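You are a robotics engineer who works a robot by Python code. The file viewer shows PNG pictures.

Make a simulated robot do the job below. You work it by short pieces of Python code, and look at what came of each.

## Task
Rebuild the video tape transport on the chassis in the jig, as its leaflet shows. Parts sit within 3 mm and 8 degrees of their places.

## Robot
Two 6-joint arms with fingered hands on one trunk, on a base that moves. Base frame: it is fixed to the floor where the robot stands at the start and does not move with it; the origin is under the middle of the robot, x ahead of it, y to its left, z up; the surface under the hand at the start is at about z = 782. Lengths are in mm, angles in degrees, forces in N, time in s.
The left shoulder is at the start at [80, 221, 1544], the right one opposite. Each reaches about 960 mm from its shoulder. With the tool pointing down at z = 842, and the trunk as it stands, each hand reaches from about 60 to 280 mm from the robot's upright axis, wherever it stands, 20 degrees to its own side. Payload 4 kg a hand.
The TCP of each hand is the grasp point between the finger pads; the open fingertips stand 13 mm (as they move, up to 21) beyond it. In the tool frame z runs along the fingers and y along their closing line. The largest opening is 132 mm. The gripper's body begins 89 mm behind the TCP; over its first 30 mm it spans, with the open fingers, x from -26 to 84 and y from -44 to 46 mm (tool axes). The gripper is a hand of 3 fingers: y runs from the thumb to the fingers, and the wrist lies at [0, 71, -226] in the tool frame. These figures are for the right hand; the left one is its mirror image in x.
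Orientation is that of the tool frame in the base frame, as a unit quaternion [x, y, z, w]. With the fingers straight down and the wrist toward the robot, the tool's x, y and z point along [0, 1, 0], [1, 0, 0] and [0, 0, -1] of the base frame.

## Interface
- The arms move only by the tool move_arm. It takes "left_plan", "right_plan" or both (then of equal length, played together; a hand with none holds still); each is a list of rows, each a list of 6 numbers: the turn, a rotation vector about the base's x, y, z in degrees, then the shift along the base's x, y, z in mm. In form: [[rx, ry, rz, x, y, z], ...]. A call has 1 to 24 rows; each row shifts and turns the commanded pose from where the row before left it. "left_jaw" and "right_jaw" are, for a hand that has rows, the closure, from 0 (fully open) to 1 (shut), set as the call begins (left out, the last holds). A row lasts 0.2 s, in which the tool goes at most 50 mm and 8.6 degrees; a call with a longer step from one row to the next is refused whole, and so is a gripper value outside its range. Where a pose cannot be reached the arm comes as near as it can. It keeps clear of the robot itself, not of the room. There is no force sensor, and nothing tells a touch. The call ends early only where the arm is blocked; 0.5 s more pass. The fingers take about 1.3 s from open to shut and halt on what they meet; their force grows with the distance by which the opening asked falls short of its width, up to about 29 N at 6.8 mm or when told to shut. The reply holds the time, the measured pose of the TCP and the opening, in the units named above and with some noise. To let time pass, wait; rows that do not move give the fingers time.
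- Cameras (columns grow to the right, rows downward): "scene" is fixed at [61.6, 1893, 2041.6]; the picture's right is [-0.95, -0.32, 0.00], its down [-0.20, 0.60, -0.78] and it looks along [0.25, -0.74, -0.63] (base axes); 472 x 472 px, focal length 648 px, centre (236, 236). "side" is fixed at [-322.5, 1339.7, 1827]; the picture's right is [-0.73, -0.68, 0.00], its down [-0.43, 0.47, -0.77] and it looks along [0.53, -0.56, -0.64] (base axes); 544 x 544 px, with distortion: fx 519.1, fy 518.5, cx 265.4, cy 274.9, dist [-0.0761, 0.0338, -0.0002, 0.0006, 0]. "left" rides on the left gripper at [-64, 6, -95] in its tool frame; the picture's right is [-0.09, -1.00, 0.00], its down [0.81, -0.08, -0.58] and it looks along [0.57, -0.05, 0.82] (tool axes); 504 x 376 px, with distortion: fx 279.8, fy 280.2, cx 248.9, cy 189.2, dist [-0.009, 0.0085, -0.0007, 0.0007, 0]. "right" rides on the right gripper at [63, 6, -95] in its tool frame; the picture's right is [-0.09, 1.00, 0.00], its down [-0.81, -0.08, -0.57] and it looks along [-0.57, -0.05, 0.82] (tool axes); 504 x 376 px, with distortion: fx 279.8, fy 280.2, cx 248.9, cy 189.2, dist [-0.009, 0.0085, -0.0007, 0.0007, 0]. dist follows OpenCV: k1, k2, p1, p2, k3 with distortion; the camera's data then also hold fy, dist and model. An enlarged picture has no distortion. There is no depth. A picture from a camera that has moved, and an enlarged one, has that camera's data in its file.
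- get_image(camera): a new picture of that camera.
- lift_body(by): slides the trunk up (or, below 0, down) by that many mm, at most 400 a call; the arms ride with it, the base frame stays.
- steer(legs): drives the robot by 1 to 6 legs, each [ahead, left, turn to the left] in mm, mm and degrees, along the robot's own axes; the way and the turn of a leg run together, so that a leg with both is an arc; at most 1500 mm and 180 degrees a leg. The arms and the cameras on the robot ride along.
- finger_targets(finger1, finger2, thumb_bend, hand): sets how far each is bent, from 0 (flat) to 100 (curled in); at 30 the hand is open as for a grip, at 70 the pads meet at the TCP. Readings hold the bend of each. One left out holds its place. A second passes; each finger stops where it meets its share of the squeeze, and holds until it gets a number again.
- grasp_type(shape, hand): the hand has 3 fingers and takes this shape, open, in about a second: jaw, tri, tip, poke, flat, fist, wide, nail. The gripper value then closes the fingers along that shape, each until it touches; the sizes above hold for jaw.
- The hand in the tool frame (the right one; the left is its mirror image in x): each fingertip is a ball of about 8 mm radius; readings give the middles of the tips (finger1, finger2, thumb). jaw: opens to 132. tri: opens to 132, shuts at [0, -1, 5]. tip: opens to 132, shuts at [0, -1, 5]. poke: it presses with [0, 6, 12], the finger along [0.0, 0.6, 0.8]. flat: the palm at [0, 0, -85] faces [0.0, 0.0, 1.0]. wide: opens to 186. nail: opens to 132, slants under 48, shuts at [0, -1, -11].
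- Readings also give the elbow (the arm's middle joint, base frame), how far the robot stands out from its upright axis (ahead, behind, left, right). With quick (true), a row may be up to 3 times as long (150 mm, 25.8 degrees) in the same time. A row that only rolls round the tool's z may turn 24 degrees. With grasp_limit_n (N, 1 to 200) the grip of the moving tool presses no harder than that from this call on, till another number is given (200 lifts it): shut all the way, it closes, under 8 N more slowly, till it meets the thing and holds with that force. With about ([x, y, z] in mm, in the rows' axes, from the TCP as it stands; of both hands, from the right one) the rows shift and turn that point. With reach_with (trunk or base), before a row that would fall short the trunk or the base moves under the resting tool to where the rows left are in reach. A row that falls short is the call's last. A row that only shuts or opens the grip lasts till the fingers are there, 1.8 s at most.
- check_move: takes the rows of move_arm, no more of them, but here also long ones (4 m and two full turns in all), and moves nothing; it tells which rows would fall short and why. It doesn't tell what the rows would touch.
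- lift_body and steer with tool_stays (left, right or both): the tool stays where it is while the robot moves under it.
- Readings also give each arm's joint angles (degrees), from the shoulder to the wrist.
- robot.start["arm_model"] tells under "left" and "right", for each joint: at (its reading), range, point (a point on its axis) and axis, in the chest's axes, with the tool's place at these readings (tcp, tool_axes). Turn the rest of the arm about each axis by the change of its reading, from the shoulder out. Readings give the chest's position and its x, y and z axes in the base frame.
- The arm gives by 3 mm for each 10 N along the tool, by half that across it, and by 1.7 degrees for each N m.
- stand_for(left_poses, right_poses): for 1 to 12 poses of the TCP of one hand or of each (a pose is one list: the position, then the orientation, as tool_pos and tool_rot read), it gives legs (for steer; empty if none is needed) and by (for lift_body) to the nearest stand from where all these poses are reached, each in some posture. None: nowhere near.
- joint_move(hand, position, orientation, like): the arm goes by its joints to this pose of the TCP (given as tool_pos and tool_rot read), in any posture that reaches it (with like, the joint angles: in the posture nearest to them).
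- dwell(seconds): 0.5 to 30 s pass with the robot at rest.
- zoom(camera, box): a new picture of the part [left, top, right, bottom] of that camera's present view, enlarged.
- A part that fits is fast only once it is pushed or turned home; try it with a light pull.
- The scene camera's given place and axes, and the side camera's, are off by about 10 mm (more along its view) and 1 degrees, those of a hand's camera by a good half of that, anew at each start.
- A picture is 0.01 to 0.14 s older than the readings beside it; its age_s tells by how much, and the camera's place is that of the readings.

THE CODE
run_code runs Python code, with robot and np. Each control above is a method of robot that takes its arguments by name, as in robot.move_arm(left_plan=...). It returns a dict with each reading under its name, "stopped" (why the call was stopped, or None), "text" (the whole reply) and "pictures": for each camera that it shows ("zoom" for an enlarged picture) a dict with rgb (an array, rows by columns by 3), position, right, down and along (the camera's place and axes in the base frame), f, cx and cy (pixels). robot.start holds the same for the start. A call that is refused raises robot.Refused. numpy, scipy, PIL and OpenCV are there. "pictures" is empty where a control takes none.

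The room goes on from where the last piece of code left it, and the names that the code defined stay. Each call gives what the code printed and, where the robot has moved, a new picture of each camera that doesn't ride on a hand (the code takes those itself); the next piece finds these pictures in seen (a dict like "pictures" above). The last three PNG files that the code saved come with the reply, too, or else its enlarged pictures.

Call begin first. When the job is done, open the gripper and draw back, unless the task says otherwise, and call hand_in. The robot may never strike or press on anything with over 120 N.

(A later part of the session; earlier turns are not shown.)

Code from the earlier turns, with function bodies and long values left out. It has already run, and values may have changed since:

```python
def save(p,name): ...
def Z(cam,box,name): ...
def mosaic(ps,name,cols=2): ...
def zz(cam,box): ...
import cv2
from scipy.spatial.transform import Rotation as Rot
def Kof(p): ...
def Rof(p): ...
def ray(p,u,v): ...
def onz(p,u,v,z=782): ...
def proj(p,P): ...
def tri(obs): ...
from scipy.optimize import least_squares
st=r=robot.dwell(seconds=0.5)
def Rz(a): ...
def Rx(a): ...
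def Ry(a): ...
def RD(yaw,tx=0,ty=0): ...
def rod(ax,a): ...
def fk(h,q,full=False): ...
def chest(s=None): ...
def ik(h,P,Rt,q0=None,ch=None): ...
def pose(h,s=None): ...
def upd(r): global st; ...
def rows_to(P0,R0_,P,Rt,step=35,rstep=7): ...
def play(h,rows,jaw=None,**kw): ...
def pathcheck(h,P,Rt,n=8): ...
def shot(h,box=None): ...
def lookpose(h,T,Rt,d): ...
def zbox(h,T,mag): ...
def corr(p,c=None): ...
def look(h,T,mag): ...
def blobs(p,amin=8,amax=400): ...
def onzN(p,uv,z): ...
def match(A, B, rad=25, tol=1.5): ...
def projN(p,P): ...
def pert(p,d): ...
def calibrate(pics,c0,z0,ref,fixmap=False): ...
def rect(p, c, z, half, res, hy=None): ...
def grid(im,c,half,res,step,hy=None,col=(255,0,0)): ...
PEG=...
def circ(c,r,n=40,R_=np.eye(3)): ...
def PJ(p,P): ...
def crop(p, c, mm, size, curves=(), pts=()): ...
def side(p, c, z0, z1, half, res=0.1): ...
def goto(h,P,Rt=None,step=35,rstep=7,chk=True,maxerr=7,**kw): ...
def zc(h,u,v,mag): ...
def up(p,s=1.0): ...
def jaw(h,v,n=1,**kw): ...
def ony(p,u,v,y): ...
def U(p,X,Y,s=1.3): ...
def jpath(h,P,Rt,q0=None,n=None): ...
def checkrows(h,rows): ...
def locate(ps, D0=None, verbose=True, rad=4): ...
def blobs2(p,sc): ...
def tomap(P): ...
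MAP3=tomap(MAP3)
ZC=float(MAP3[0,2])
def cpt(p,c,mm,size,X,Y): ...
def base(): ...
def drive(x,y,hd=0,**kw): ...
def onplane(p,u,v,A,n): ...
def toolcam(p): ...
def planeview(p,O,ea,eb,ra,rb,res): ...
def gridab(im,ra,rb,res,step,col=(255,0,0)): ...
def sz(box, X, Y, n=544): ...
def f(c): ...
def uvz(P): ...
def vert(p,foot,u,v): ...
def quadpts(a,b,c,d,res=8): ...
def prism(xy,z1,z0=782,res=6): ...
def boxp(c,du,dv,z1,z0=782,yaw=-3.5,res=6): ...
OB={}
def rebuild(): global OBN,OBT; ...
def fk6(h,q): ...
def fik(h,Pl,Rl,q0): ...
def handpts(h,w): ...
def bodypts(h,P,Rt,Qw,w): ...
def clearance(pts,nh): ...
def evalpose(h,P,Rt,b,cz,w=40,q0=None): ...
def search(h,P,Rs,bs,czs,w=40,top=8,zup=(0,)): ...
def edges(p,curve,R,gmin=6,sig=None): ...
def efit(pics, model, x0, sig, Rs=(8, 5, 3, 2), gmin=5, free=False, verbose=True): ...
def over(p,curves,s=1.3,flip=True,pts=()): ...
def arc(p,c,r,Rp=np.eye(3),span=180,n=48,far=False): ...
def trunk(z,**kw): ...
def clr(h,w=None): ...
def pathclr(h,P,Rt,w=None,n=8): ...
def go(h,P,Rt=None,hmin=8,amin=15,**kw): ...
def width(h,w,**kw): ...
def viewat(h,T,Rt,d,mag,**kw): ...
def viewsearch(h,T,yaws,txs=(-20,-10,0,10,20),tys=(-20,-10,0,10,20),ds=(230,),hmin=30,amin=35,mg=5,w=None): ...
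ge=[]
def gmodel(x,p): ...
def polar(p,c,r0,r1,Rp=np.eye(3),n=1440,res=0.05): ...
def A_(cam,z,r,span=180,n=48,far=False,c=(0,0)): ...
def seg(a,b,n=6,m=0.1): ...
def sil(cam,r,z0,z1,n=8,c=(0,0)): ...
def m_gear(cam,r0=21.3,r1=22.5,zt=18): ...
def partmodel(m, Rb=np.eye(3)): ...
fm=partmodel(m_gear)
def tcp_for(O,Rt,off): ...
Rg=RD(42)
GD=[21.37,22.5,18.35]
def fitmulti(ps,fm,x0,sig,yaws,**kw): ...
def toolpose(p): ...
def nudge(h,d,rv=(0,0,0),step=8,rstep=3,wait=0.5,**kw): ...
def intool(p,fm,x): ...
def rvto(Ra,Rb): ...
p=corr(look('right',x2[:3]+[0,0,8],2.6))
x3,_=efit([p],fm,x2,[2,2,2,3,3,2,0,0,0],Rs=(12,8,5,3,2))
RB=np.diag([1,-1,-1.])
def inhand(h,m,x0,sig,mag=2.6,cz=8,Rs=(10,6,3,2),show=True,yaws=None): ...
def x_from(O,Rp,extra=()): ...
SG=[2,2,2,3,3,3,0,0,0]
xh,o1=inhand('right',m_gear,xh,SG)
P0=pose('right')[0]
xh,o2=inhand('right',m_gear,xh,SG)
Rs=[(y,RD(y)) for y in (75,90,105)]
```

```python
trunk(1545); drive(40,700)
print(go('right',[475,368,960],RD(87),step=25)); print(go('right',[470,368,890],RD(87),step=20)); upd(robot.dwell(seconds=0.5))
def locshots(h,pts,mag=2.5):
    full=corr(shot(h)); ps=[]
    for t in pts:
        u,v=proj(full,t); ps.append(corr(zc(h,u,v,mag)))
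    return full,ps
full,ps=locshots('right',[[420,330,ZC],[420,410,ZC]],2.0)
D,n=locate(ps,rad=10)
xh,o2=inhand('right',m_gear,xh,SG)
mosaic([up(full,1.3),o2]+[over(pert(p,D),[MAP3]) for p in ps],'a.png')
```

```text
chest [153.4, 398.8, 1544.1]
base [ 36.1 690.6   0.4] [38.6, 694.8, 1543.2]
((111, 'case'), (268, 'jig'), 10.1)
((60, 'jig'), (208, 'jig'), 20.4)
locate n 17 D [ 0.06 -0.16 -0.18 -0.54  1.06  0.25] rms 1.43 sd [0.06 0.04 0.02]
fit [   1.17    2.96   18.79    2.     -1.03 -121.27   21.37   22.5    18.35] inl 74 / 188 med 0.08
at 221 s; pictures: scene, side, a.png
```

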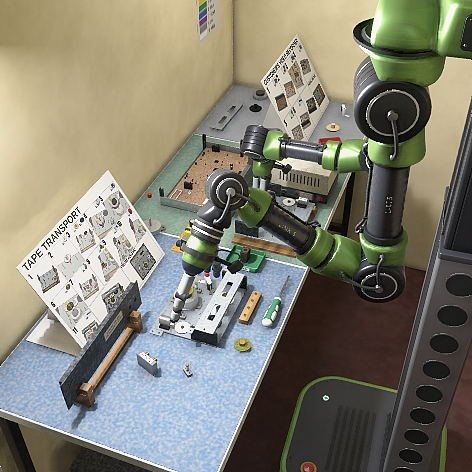

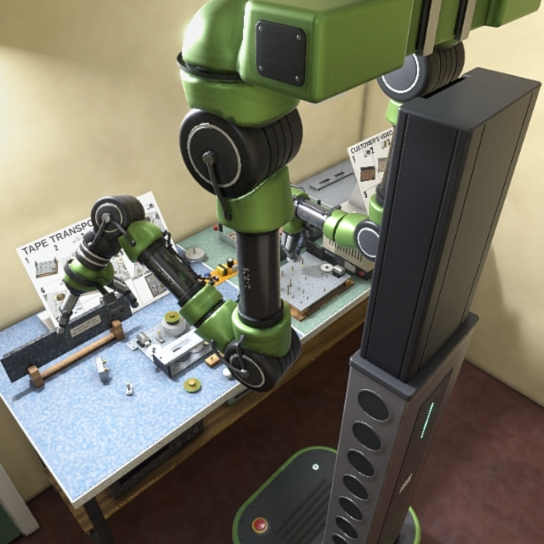

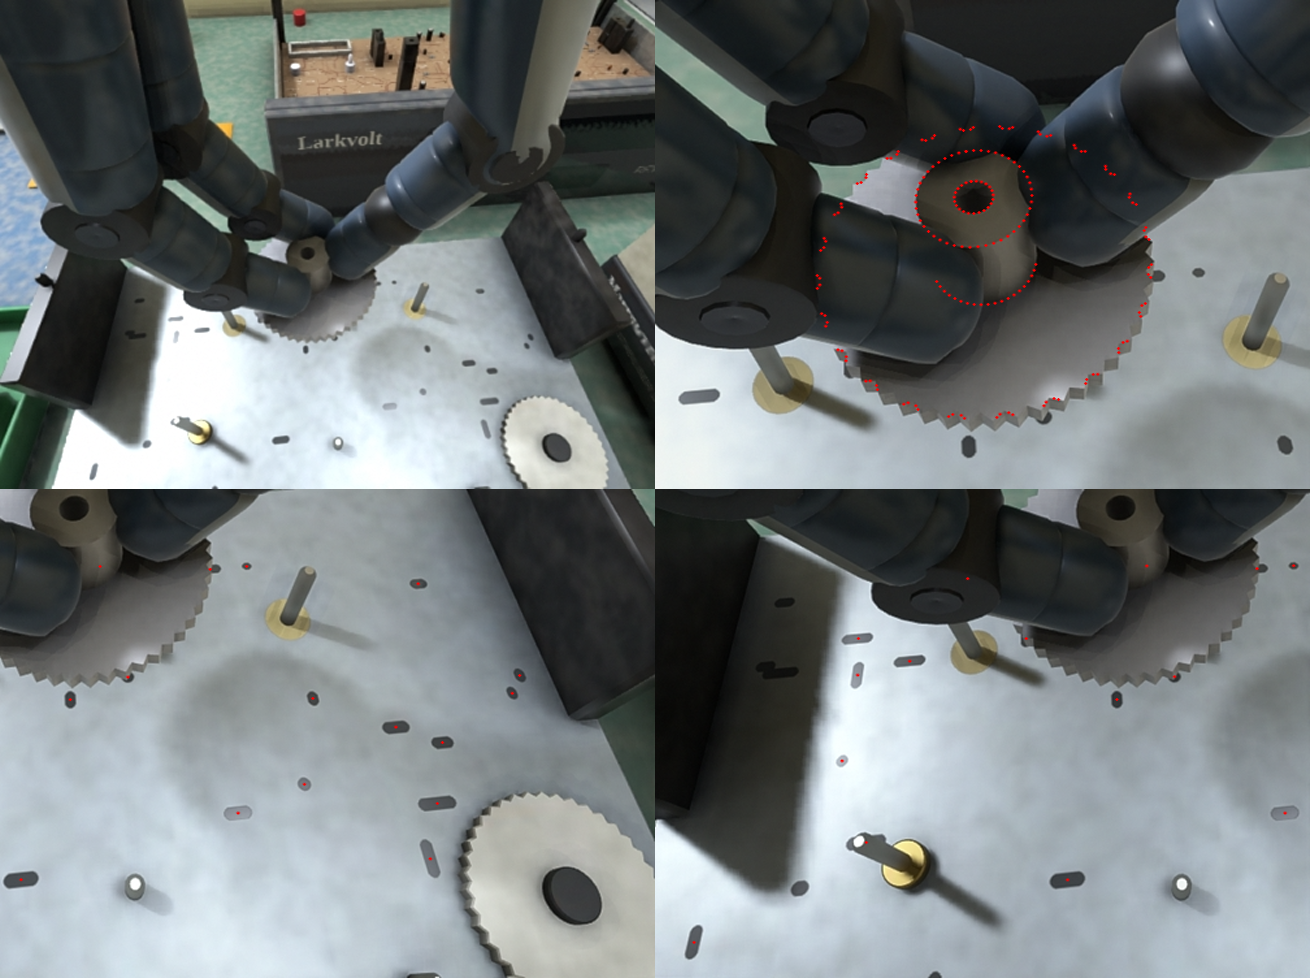

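```python
def prep(p):
    im=np.asarray(p['rgb']).astype(np.float32); p['_f']=cv2.GaussianBlur(70*np.log(im+12),(0,0),0.9); return p
import re
src_edges=edges
def efit(pics,model,x0,sig,Rs=(8,5,3,2),gmin=3,free=False,verbose=True):
    x0=np.array(x0,float); sig=np.array(sig,float); act=sig>0; n=len(pics); na=act.sum(); y=np.zeros(na+(3*n if free else 0))
    for p in pics:
        if '_f' not in p: prep(p)
    def un(y):
        x=x0.copy(); x[act]+=y[:na]; ps=pics
        if free: ps=[dict(p,position=p['position']+y[na+3*i:na+3*i+3]) for i,p in enumerate(pics)]
        return x,ps
    for R in Rs:
        x,ps=un(y); E=[]
        for p in ps:
            ee=[edges(p,c,R,gmin) for c in model(x,p)]; E.append([np.concatenate([e[k] for e in ee]) for k in range(3)])
        def f(y):
            x,ps=un(y); r=[]
            for p,(e,nn,ok) in zip(ps,E): r.append(np.sum((PJ(p,np.concatenate(model(x,p)))-e)*nn,1)[ok]/0.5)
            pr=y[:na]/sig[act]
            if free: pr=np.r_[pr,y[na:]/0.5]
            return np.r_[np.concatenate(r),pr]
        o=least_squares(f,y,loss='cauchy',f_scale=1.2*max(1,R/3),max_nfev=15); y=o.x
    x,ps=un(y); rr=o.fun[:-len(y)]*0.5
    global lastfit; lastfit=dict(inl=int(np.sum(np.abs(rr)<0.7)),sd=np.sqrt(np.diag(np.linalg.pinv(o.jac.T@o.jac)))[:na])
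    if verbose: print('fit',x,'inl',lastfit['inl'],'/',sum(len(e[2]) for e in E),'med',round(float(np.median(np.abs(rr))),2),'sd',lastfit['sd'][:6])
    return x,ps
def m_gear(cam,r0=21.3,r1=22.5,zt=18,th=4):
    cs=[A_(cam,zt,7),A_(cam,zt,2.35,n=24),A_(cam,4,7,70,20)]
    pt=lambda a,r,z:[r*np.cos(np.radians(a)),r*np.sin(np.radians(a)),z]
    for k in range(48):
        for z in (4,4-th):
            cs+=[seg(pt(k*7.5,r1,z),pt(k*7.5+3.75,r0,z),2,0.35),seg(pt(k*7.5+3.75,r0,z),pt(k*7.5+7.5,r1,z),2,0.35)]
    return cs
for g in ge: g.pop('_f',None)
fm=partmodel(m_gear)
x,_=efit(ge,fm,[765.72,-58,781.42,0,0,-1.09,21.45,22.58,18.42,4],[1,1,1,0,0,2,1,1,1,1],Rs=(3,2),free=True)
xh=np.r_[xh,4]; SG=SG+[0]
xh,o2=inhand('right',m_gear,xh,SG,Rs=(5,3,2))
T=[478,367,850]
for o in viewsearch('left',T,(-140,-160,-180),txs=(-10,0,10),tys=(20,30,40),ds=(300,)): print(o)
mosaic([o2],'a.png',1)
```

```text
fit [765.77 -57.96 781.12   0.     0.    -1.09  21.48  22.61  18.45   3.55] inl 750 / 1428 med 0.09 sd [0.34 0.45 0.51 0.02 0.03 0.03]
fit [   0.99    2.96   18.96    1.93   -0.82 -121.23   21.37   22.5    18.35    4.  ] inl 136 / 476 med 0.21 sd [0.05 0.02 0.08 0.09 0.1  0.07]
(-140, -10, 20, 300, -54, 55, (87, 'jig'), (297, 'ref'), 28.3)
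(-140, -10, 30, 300, -52, 65, (76, 'jig'), (270, 'ref'), 38.3)
(-140, -10, 40, 300, -50, 75, (51, 'ref'), (242, 'ref'), 37.7)
(-140, 0, 20, 300, -46, 55, (94, 'jig'), (307, 'jig'), 23.9)
(-140, 0, 30, 300, -47, 65, (82, 'jig'), (273, 'jig'), 32.7)
(-140, 0, 40, 300, -47, 75, (63, 'ref'), (239, 'jig'), 31.8)
(-140, 10, 20, 300, -40, 56, (103, 'jig'), (297, 'jig'), 19.8)
(-140, 10, 30, 300, -42, 66, (82, 'jig'), (266, 'jig'), 27.3)
(-140, 10, 40, 300, -44, 76, (55, 'jig'), (233, 'jig'), 26.7)
(-160, -10, 20, 300, -74, 55, (89, 'jig'), (279, 'ref'), 43.3)
(-160, -10, 30, 300, -72, 65, (74, 'ref'), (241, 'ref'), 56.0)
(-160, -10, 40, 300, -70, 75, (46, 'ref'), (196, 'ref'), 56.9)
(-160, 0, 20, 300, -66, 55, (96, 'jig'), (284, 'ref'), 43.0)
(-160, 0, 30, 300, -67, 65, (83, 'jig'), (245, 'ref'), 48.7)
(-160, 0, 40, 300, -67, 75, (57, 'ref'), (202, 'ref'), 50.3)
(-160, 10, 20, 300, -60, 56, (101, 'jig'), (288, 'ref'), 39.7)
(-160, 10, 30, 300, -62, 66, (77, 'jig'), (249, 'ref'), 41.4)
(-160, 10, 40, 300, -64, 76, (47, 'jig'), (207, 'ref'), 43.7)
(-180, -10, 20, 300, -94, 55, (85, 'jig'), (271, 'ref'), 45.8)
(-180, -10, 30, 300, -92, 65, (72, 'jig'), (234, 'ref'), 44.3)
(-180, -10, 40, 300, -90, 75, (57, 'ref'), (182, 'ref'), 38.0)
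(-180, 0, 20, 300, -86, 55, (92, 'jig'), (268, 'ref'), 53.1)
(-180, 0, 30, 300, -87, 65, (77, 'jig'), (225, 'ref'), 52.3)
(-180, 0, 40, 300, -87, 75, (54, 'ref'), (172, 'ref'), 45.2)
(-180, 10, 20, 300, -80, 56, (100, 'jig'), (259, 'ref'), 52.8)
(-180, 10, 30, 300, -82, 66, (75, 'ref'), (214, 'ref'), 58.0)
(-180, 10, 40, 300, -84, 76, (47, 'ref'), (160, 'ref'), 61.2)
at 221 s; pictures: a.png
```

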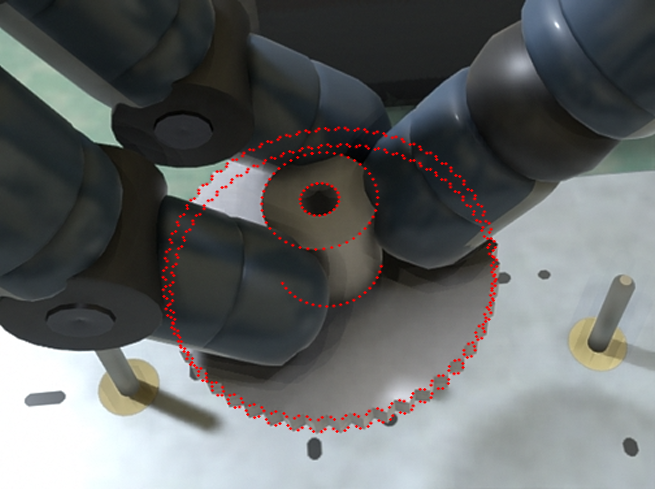

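```python
def m_gear(cam,r0=21.37,r1=22.5,zt=17.9,zd=3.5):
    cs=[A_(cam,zt,7),A_(cam,zt,2.35,n=24),A_(cam,zd,7,70,20)]
    pt=lambda a,r,z:[r*np.cos(np.radians(a)),r*np.sin(np.radians(a)),z]
    for k in range(48):
        for z in (zd,0):
            cs+=[seg(pt(k*7.5,r1,z),pt(k*7.5+3.75,r0,z),2,0.35),seg(pt(k*7.5+3.75,r0,z),pt(k*7.5+7.5,r1,z),2,0.35)]
    return cs
fm=partmodel(m_gear); xh=xh[:6].copy(); xh[2]-=0.5; SG=[2,2,2,3,3,3]
xh,o2=inhand('right',m_gear,xh,SG,Rs=(4,3,2))
print(go('left',[400,820,1050],RD(-135,0,20)))
Rl=RD(-160,0,28); print(go('left',lookpose('left',[478,367,845],Rl,330),Rl)); upd(robot.dwell(seconds=0.5))
def held(h,xh,pts,mag=2.0,D0=None,rad=6):
    full,ps=locshots(h,pts,mag); D,n=locate(ps,D0,rad=rad); P,Rt=toolpose(pert(full,D))
    O=P+Rt@xh[:3]; Rp=Rt@partmodel(None,RB).PR(xh)[1]
    return O,Rp,D
def tiltfix(Rp): 
    z=Rp[:,2]; ax=np.cross(z,[0,0,1.]); return np.degrees(ax)
PTS=[[420,330,ZC],[420,410,ZC]]
O,Rp,D=held('right',xh,PTS); print(O,tiltfix(Rp))
def align(h,O,Rp,target,dyaw=0,**kw):
    P=pose(h)[0]; rv=tiltfix(Rp)+[0,0,dyaw]
    # turn about the part's origin
    off=O-P; d=np.array(target)-O-(Rot.from_rotvec(rv,degrees=True).as_matrix()@off-off)
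    nudge(h,d,rv,**kw); return d,rv
tgt=np.r_[PEG['idler'][:2],ZC+21+8]
print(align('right',O,Rp,tgt))
xh,o2=inhand('right',m_gear,xh,SG,Rs=(4,3,2)); O,Rp,D=held('right',xh,PTS); print(O-tgt,tiltfix(Rp))
fl,pl_=locshots('left',[[410,360,ZC]],2.5); Dl,n=locate(pl_,rad=8); fl=pert(fl,Dl)
zl=pert(corr(look('left',O,6)),Dl)
def x_world(O,Rp,extra=()): return x_from(O,RB@Rp,extra)
xw=x_world(O,Rp)
mosaic([o2,up(fl,1.3),over(zl,fm(xw,zl)[:3]+[circ(np.r_[PEG['idler'][:2],ZC+21],0.9,10)]+fm(xw,zl)[3::5])],'a.png')
```

```text
fit [   1.11    2.97   18.31    1.89   -0.82 -121.26] inl 167 / 476 med 0.09 sd [0.03 0.02 0.06 0.09 0.1  0.05]
((189, 'ref'), (367, 'ref'), 9.3)
((87, 'ref'), (264, 'ref'), 15.5)
locate n 17 D [ 0.08 -0.14 -0.12 -0.69  0.41 -0.06] rms 1.58 sd [0.06 0.04 0.02]
[468.49 372.55 872.33] [ 1.95 -0.84  0.  ]
(array([  9.75,  -5.72, -26.86]), array([ 1.95, -0.84,  0.  ]))
fit [   1.15    2.97   18.26    1.96   -0.96 -121.29] inl 153 / 476 med 0.14 sd [0.03 0.02 0.07 0.1  0.12 0.06]
locate n 13 D [ 0.13 -0.03 -0.21 -0.56 -0.68 -0.45] rms 2.67 sd [0.06 0.03 0.04]
[0.43 0.54 0.34] [ 0.34 -0.04  0.  ]
locate n 29 D [-0.04  0.15 -0.01  0.11 -1.4   0.37] rms 0.62 sd [0.06 0.05 0.07]
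at 229 s; pictures: scene, side, a.png
```

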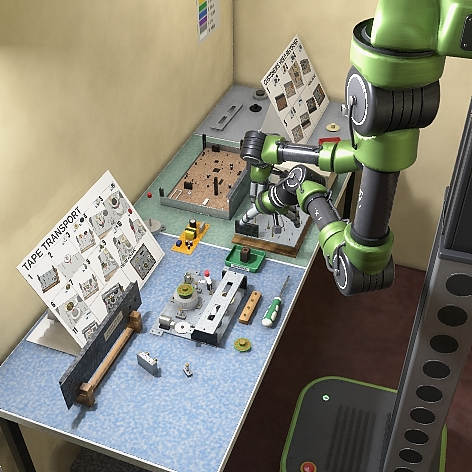

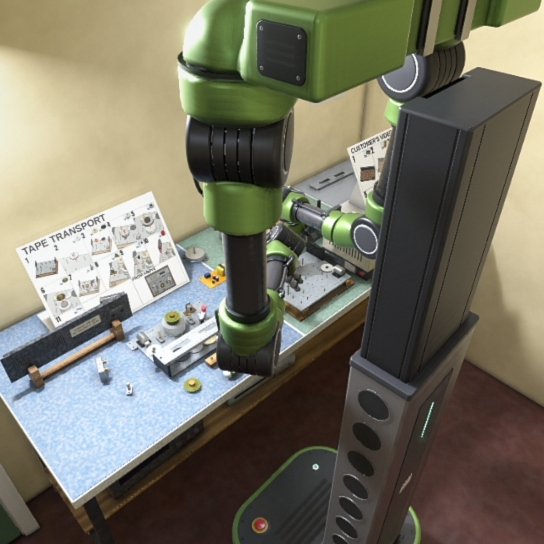

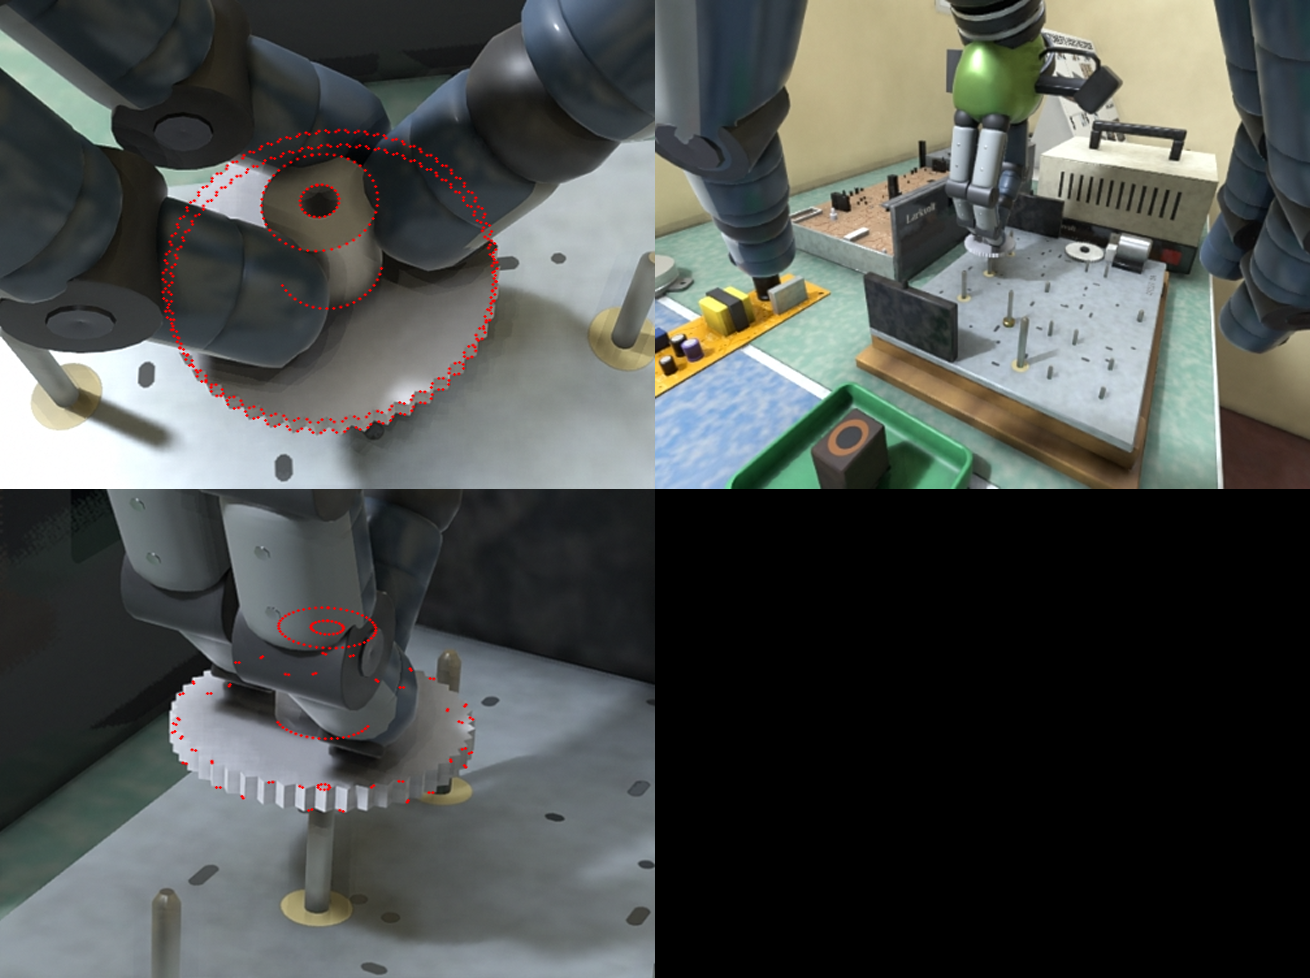

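```python
xl,_=efit([zl],fm,xw,[1,1,1,1,1,1],Rs=(4,3,2)); print('right-only',xw)
def rawzoom(h,T,mag,D): 
    full=pert(corr(shot(h)),D); u,v=proj(full,T); return pert(corr(zc(h,u,v,mag)),D)
def stereo(h,m,xh,sig,pts,Dl,oh='left',mag=2.6,cz=8,omag=6,Rs=(5,3,2),D0=None,lmag=2.0):
    fmw=partmodel(m); O,Rp,D=held(h,xh,pts,lmag,D0); c=O+Rp@[0,0,cz]
    pa=rawzoom(h,c,mag,D); pb=rawzoom(oh,c,omag,Dl); x0=x_world(O,Rp,xh[6:])
    xa,_=efit([pa],fmw,x0,sig,Rs=Rs); x,_=efit([pa,pb],fmw,xa,sig,Rs=Rs)
    O,Rp=fmw.PR(x); xh=x_from(*intool(pa,fmw,x),x[6:])
    return O,Rp,xh,[over(pa,fmw(x,pa)),over(pb,fmw(x,pb))],pb
O,Rp,xh,ov,pb=stereo('right',m_gear,xh,SG,PTS,Dl); print(O-tgt,xh)
tgt=np.r_[PEG['idler'][:2],ZC+21+2]
print(align('right',O,Rp,tgt))
O,Rp,xh,ov,pb=stereo('right',m_gear,xh,SG,PTS,Dl); print(O-tgt,tiltfix(Rp),xh)
mosaic(ov,'a.png')
```

```text
fit [478.77 368.81 846.64  -0.67  -0.23  55.66] inl 148 / 476 med 0.18 sd [0.12 0.3  0.16 0.07 0.07 0.09]
right-only [478.94 367.99 845.95  -0.34   0.04  55.6 ]
locate n 13 D [ 0.13 -0.02 -0.21 -0.56 -0.68 -0.44] rms 2.67 sd [0.06 0.03 0.04]
fit [478.94 367.96 845.95  -0.36   0.02  55.56] inl 156 / 476 med 0.13 sd [0.03 0.02 0.07 0.1  0.12 0.06]
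fit [478.91 367.96 846.03  -0.36   0.09  55.53] inl 260 / 952 med 0.21 sd [0.02 0.02 0.02 0.07 0.07 0.05]
[0.4  0.51 0.42] [   1.18    2.94   18.18    1.98   -1.01 -121.36]
(array([-0.43, -0.62, -6.44]), array([ 0.36, -0.09,  0.  ]))
locate n 13 D [ 0.19 -0.03 -0.14 -0.67  1.8   1.49] rms 2.69 sd [0.05 0.03 0.06]
fit [478.39 367.4  839.3    0.06   0.3   55.54] inl 153 / 476 med 0.14 sd [0.03 0.02 0.07 0.11 0.11 0.06]
fit [478.32 367.39 839.54   0.06   0.21  55.48] inl 271 / 952 med 0.2 sd [0.01 0.02 0.02 0.07 0.06 0.05]
[-0.19 -0.06 -0.07] [-0.06 -0.21  0.  ] [   1.2     2.93   18.03    2.05   -0.91 -121.38]
at 230 s; pictures: scene, side, a.png
```

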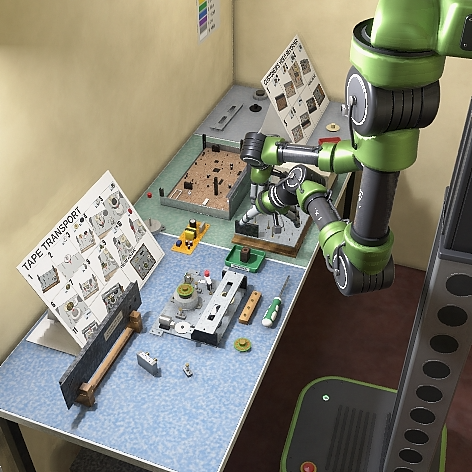

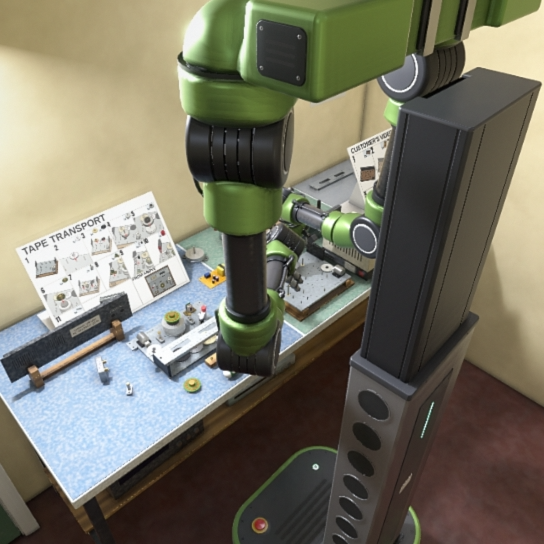

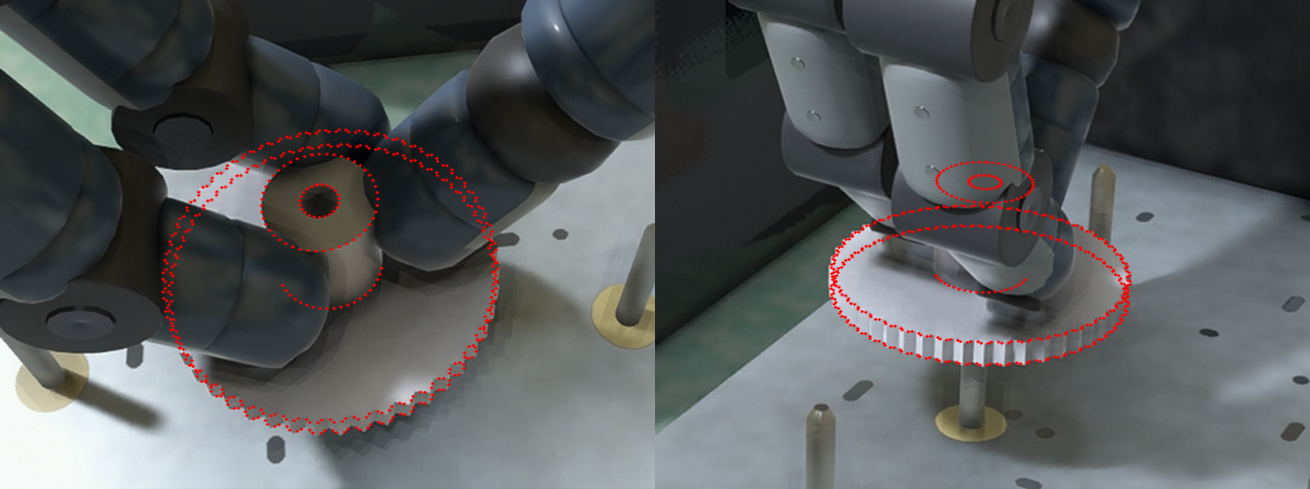

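```python
def descend(h,m,xh,sig,pts,Dl,xy,zs,O,Rp,stop=1.0,yaw=None,fix=True,**kw):
    ovs=[]
    for z in zs:
        tg=np.r_[xy,z]
        if fix: align(h,O,Rp,tg,dyaw=0 if yaw is None else dyaw_of(Rp,yaw),step=3)
        else: nudge(h,[0,0,z-O[2]],step=3)
        old=xh.copy(); O,Rp,xh,ov,pb=stereo(h,m,xh,sig,pts,Dl,**kw)
        print('>> z-ZC %.2f err'%(O[2]-ZC),O-tg,'tilt',tiltfix(Rp)[:2],'slip',(xh-old)[:6])
        if O[2]-z>stop or np.linalg.norm((xh-old)[:3])>1.2: print('HALT'); break
    return O,Rp,xh,ov
def dyaw_of(Rp,yaw): return (yaw-np.degrees(np.arctan2(Rp[1,0],Rp[0,0]))+180)%360-180
O,Rp,xh,ov=descend('right',m_gear,xh,SG,PTS,Dl,PEG['idler'][:2],ZC+np.array([17,10,3,0.5]),O,Rp)
mosaic(ov,'a.png')
```

```text
locate n 13 D [ 0.11 -0.01 -0.07 -0.71  0.9  -0.51] rms 2.99 sd [0.04 0.03 0.03]
fit [478.67 367.35 833.76   1.29   0.42  55.65] inl 153 / 476 med 0.11 sd [0.04 0.02 0.07 0.1  0.1  0.05]
fit [478.65 367.33 833.86   1.14   0.37  55.54] inl 284 / 952 med 0.21 sd [0.02 0.02 0.02 0.06 0.06 0.05]
>> z-ZC 17.25 err [ 0.15 -0.12  0.25] tilt [-1.14 -0.37] slip [ 0.14  0.3  -0.02 -0.82 -0.55  0.02]
locate n 13 D [-0.02  0.05 -0.1  -1.24  2.64  1.68] rms 1.86 sd [0.03 0.02 0.02]
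fit [478.89 367.6  827.17   0.5    0.48  55.66] inl 172 / 476 med 0.13 sd [0.03 0.02 0.06 0.11 0.09 0.06]
fit [478.86 367.57 827.32   0.28   0.37  55.54] inl 303 / 952 med 0.2 sd [0.01 0.01 0.02 0.06 0.05 0.04]
>> z-ZC 10.71 err [0.36 0.12 0.71] tilt [-0.28 -0.37] slip [ 0.33 -0.27 -0.25 -0.5  -0.32 -0.  ]
locate n 12 D [ 0.05  0.02 -0.19 -1.66  0.41  0.5 ] rms 2.26 sd [0.02 0.02 0.03]
fit [478.98 367.79 819.19  -0.    -0.15  55.56] inl 176 / 476 med 0.09 sd [0.03 0.02 0.06 0.1  0.08 0.06]
fit [478.9  367.74 819.48  -0.22  -0.26  55.41] inl 306 / 952 med 0.22 sd [0.02 0.02 0.02 0.06 0.06 0.05]
>> z-ZC 2.87 err [ 0.4   0.3  -0.13] tilt [0.22 0.26] slip [-0.17 -0.06  0.29  0.23  0.17 -0.12]
locate n 12 D [-0.04  0.03 -0.02 -1.19  0.86  0.74] rms 2.27 sd [0.02 0.02 0.03]
fit [478.91 367.43 816.54   0.75  -0.35  55.85] inl 162 / 476 med 0.11 sd [0.04 0.02 0.07 0.1  0.09 0.05]
fit [478.81 367.37 816.89   0.48  -0.49  55.66] inl 299 / 952 med 0.19 sd [0.01 0.02 0.02 0.06 0.05 0.04]
>> z-ZC 0.28 err [ 0.31 -0.07 -0.22] tilt [-0.48  0.49] slip [-0.05  0.32 -0.15 -0.7   0.1   0.24]
at 236 s; pictures: scene, side, a.png
```

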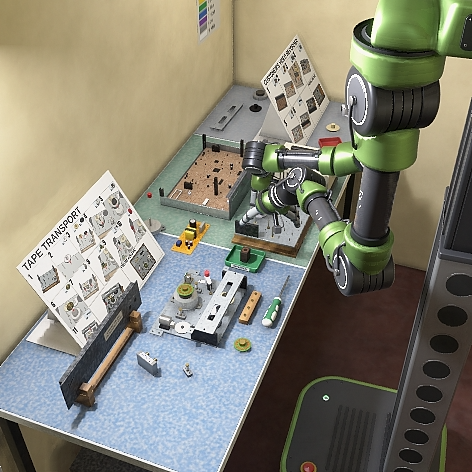

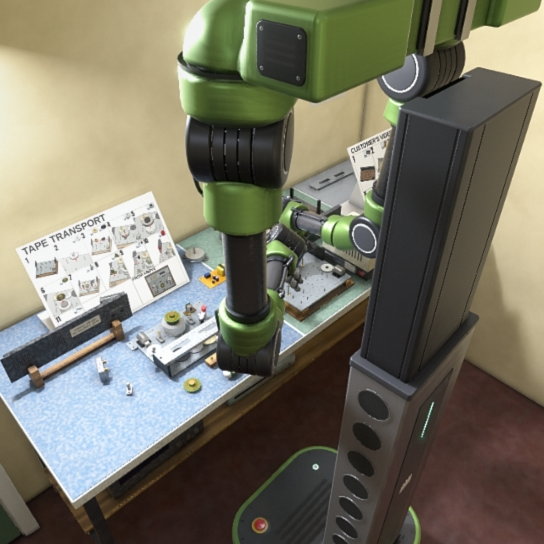

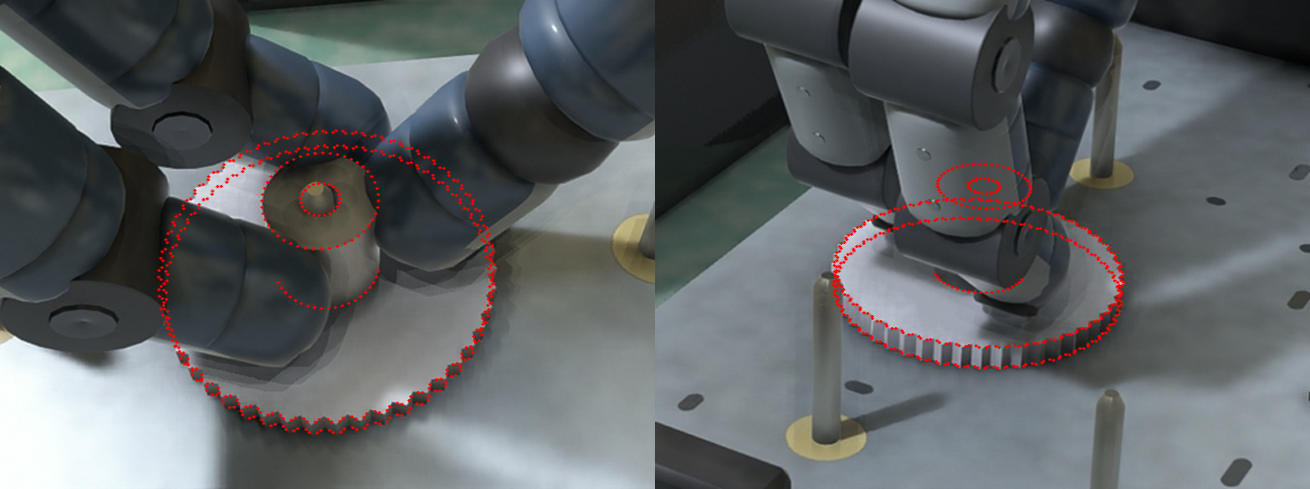

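```python
nudge('right',[0,0,-1.5],step=1)
O,Rp,xh,ov,pb=stereo('right',m_gear,xh,SG,PTS,Dl); print(O-np.r_[PEG['idler'][:2],ZC])
nudge('right',[0,0,1.0],step=1)
width('right',21); upd(robot.dwell(seconds=0.7)); print(st['right_gripper_width'],st['right_fingertips'])
a=zc('right',250,190,2.2)
nudge('right',[0,0,30],step=6,wait=0); go('right',pose('right')[0]+[0,0,90],RD(87)); upd(robot.dwell(seconds=0.5))
pb=rawzoom('left',O+[0,0,8],6,Dl); xg,_=efit([pb],fm,x_world(O,Rp),SG,Rs=(5,3,2)); print(xg[:3]-np.r_[PEG['idler'][:2],ZC])
mosaic([up(a,1.3),up(pb,1.3)],'a.png')
OB['gear']=np.r_[boxp(PEG['idler'],32,32,ZC+4,ZC,res=4),boxp(PEG['idler'],10,10,ZC+21,ZC,res=3)]; rebuild()
```

```text
locate n 12 D [ 0.02 -0.1  -0.17 -0.82  0.89  1.07] rms 2.31 sd [0.02 0.02 0.03]
fit [478.97 367.82 816.28   0.25   0.01  55.79] inl 149 / 476 med 0.13 sd [0.04 0.02 0.07 0.1  0.1  0.05]
fit [478.85 367.79 816.66  -0.02  -0.01  55.64] inl 270 / 952 med 0.24 sd [0.02 0.02 0.02 0.06 0.06 0.05]
[0.35 0.34 0.04]
23.0 [[12.0, 25.2, 5.8], [-12.2, 12.4, 3.6], [0.1, -17.6, 3.2]]
fit [479.25 367.85 816.69  -1.14  -1.67  59.26] inl 22 / 476 med 0.29 sd [0.45 0.95 0.61 0.22 0.27 0.34]
[0.74 0.4  0.07]
at 244 s; pictures: scene, side, a.png
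```

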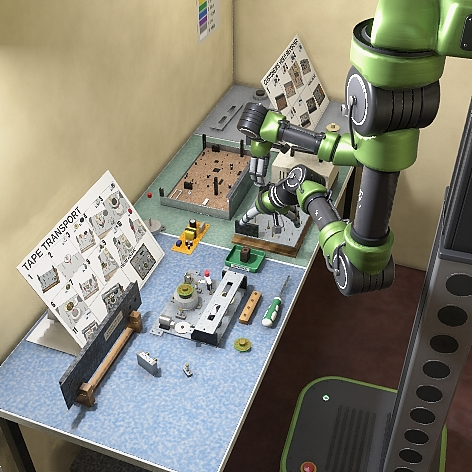

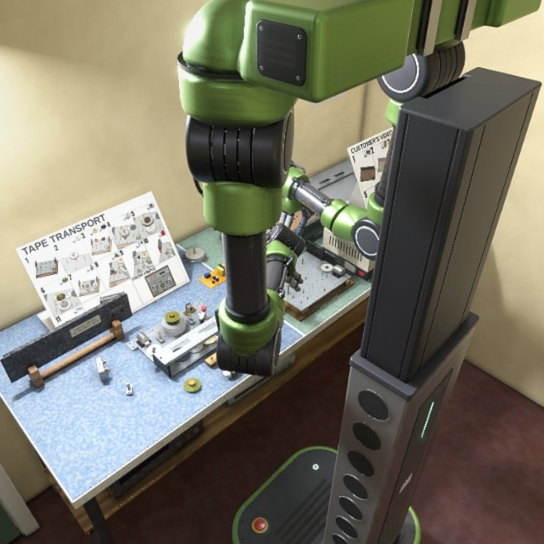

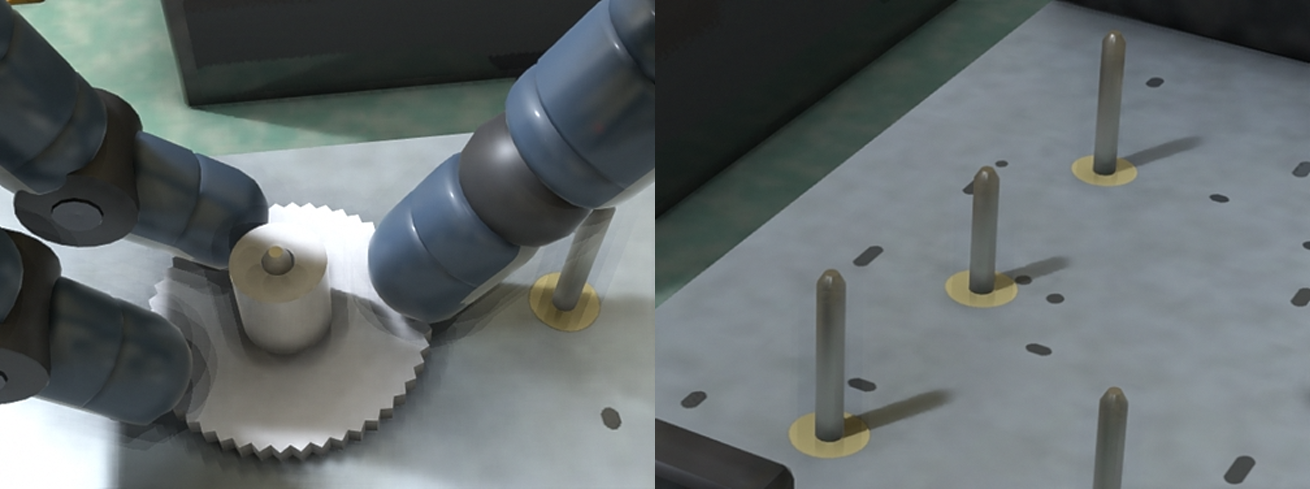

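```python
print(st['right_gripper_width'],st['right_fingertips'],st['right_tool_pos'])
a=shot('right');b=shot('left')
mosaic([up(a,1.5),up(b,1.5),zz('scene',[200,130,340,270]),zz('side',[250,170,390,310])],'a.png')
```

```text
23.4 [[12.0, 25.2, 5.8], [-12.2, 12.4, 3.6], [0.1, -17.6, 3.2]] [477.6, 362.5, 952.5]
at 244 s; pictures: a.png
```

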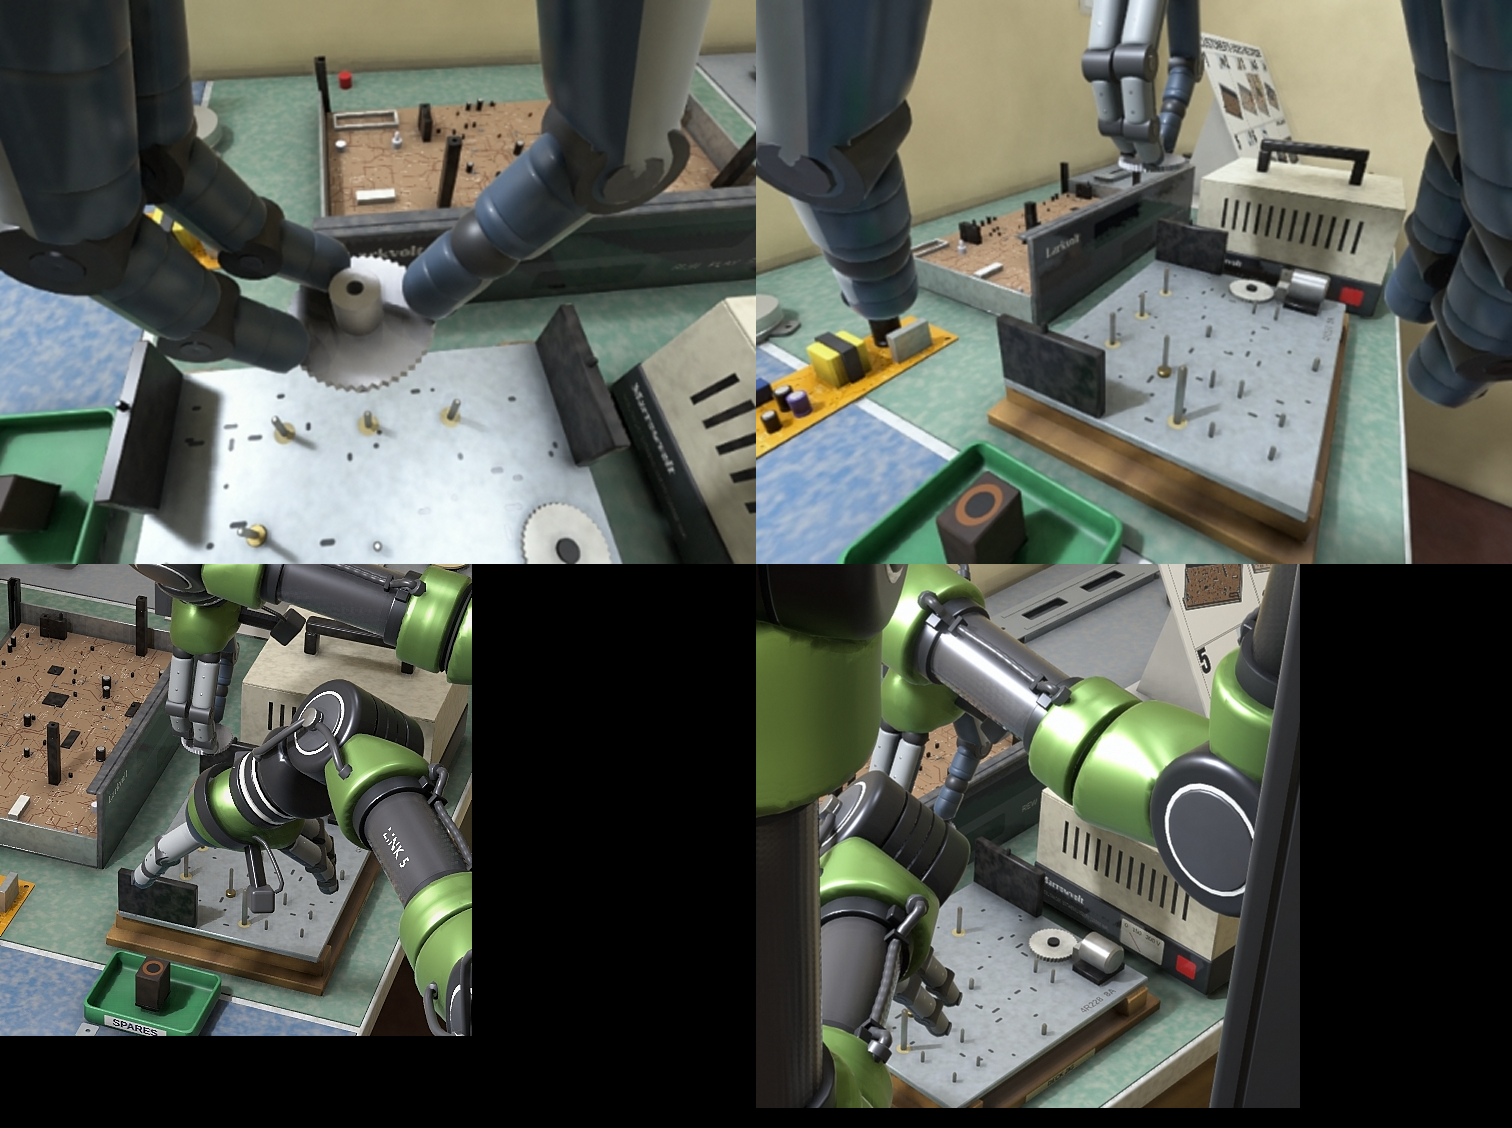

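```python
xh2,o2=inhand('right',m_gear,xh,SG,Rs=(14,8,5,3,2)); print(xh)
pb=rawzoom('left',pose('right')[0]-[0,0,10],6,Dl)
c=zc('right',250,190,3)
mosaic([o2,up(pb,1.3),up(c,1.3)],'a.png')
```

```text
fit [   0.58    2.75   16.84    2.38   -0.55 -126.49] inl 173 / 476 med 0.09 sd [0.03 0.02 0.06 0.08 0.08 0.04]
[   1.38    3.6    17.48    1.11   -1.83 -121.25]
at 244 s; pictures: a.png
```

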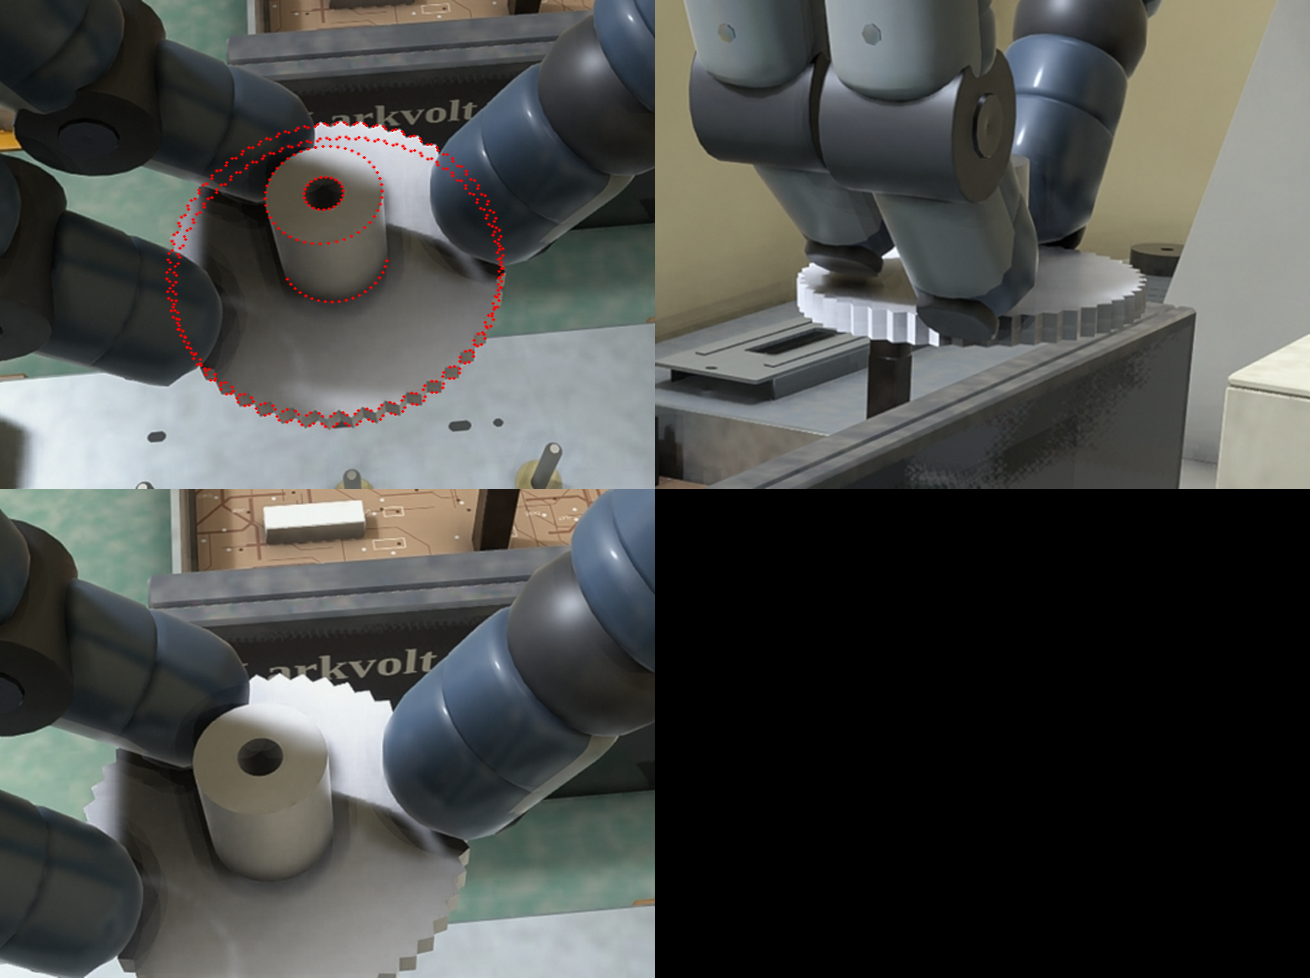

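```python
xh=xh2
O,Rp,D=held('right',xh,[[420,330,ZC],[420,410,ZC]]); print(O,tiltfix(Rp))
tgt=np.r_[PEG['idler'][:2],ZC+21+5]
print(align('right',O,Rp,tgt,step=18,rstep=1,wait=0))
upd(robot.dwell(seconds=0.5))
O,Rp,xh,ov,pb=stereo('right',m_gear,xh,SG,PTS,Dl); print(O-tgt,tiltfix(Rp),xh)
mosaic(ov,'a.png')
```

```text
locate n 15 D [ 0.09 -0.07 -0.16 -0.75 -0.34  0.89] rms 0.74 sd [0.2  0.1  0.04]
[476.53 366.91 935.46] [ 2.44 -1.02  0.  ]
(array([  1.68,  -0.18, -93.04]), array([ 2.44, -1.02,  0.  ]))
locate n 12 D [ 0.08  0.05 -0.06 -1.28  1.49  1.13] rms 3.34 sd [0.06 0.05 0.07]
fit [479.99 367.07 843.44  -0.11   0.19  50.25] inl 172 / 476 med 0.12 sd [0.04 0.02 0.06 0.08 0.07 0.04]
fit [479.96 367.09 843.53   0.03   0.19  50.27] inl 302 / 952 med 0.18 sd [0.01 0.01 0.02 0.05 0.05 0.04]
[ 1.46 -0.35  0.92] [-0.03 -0.19  0.  ] [   0.61    2.76   16.78    2.2    -0.71 -126.43]
at 246 s; pictures: scene, side, a.png
```

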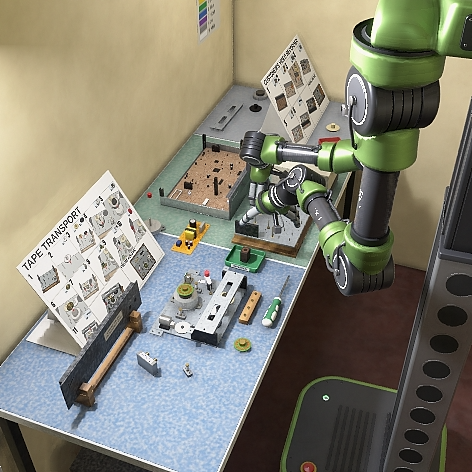

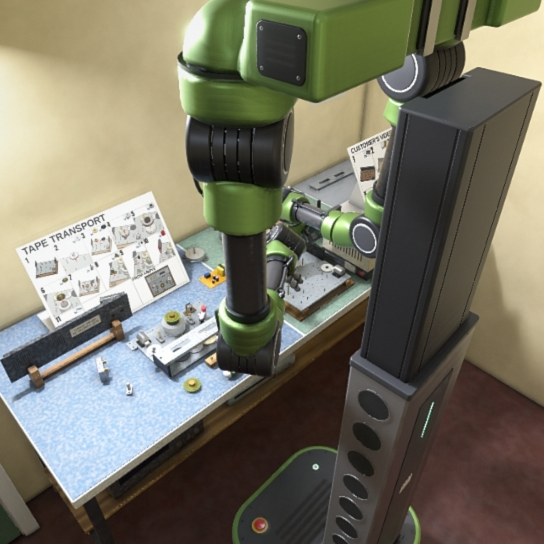

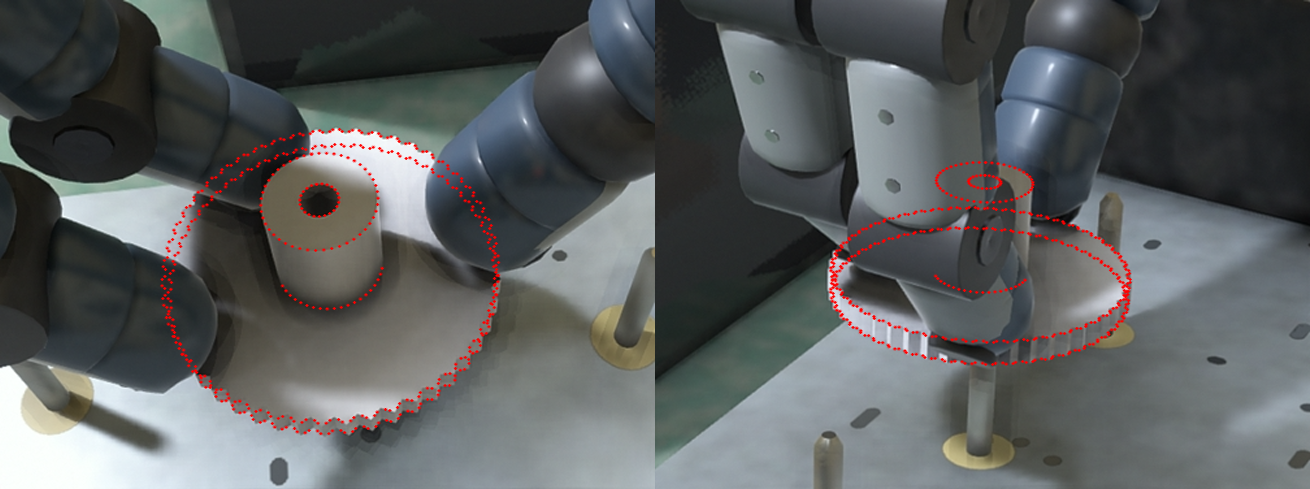

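```python
tgt=np.r_[PEG['idler'][:2],ZC+21+9]
align('right',O,Rp,tgt,step=3)
print(pathclr('right',pose('right')[0],RD(127)))
off=O-pose('right')[0]
nudge('right',[0,0,0],[0,0,40],rstep=4,about=[float(off[0]),float(off[1]),0.])
PTS2=[[440,330,ZC],[440,400,ZC]]
O,Rp,xh,ov,pb=stereo('right',m_gear,xh,SG,PTS2,Dl); print(O-tgt,tiltfix(Rp),xh)
tgt=np.r_[PEG['idler'][:2],ZC+21+2]
align('right',O,Rp,tgt,step=3)
O,Rp,xh,ov,pb=stereo('right',m_gear,xh,SG,PTS2,Dl); print(O-tgt,tiltfix(Rp),xh)
mosaic(ov,'a.png')
```

```text
((17, 'gear'), (185, 'jig'), 35.7)
locate n 10 D [ 0.04  0.02 -0.16 -1.21  0.82  0.74] rms 2.03 sd [0.05 0.03 0.04]
fit [479.   367.42 846.06   0.    -0.32  90.13] inl 194 / 476 med 0.1 sd [0.03 0.02 0.06 0.08 0.07 0.04]
fit [478.85 367.34 846.4    0.17  -0.14  90.18] inl 267 / 952 med 0.17 sd [0.01 0.02 0.02 0.06 0.06 0.04]
[ 0.34 -0.11 -0.22] [-0.17  0.14  0.  ] [   0.76    2.81   16.52    2.07   -0.63 -126.39]
locate n 9 D [ 0.02  0.05 -0.08  0.26  0.88  0.2 ] rms 1.17 sd [0.04 0.02 0.04]
fit [477.85 367.63 839.37  -0.13   0.16  90.04] inl 169 / 476 med 0.1 sd [0.03 0.03 0.07 0.1  0.1  0.07]
fit [477.78 367.59 839.67   0.15   0.09  90.06] inl 259 / 952 med 0.16 sd [0.02 0.02 0.02 0.07 0.07 0.04]
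[-0.72  0.14  0.06] [-0.15 -0.09  0.  ] [   0.69    2.79   16.53    2.2    -0.35 -126.47]
at 252 s; pictures: scene, side, a.png
```

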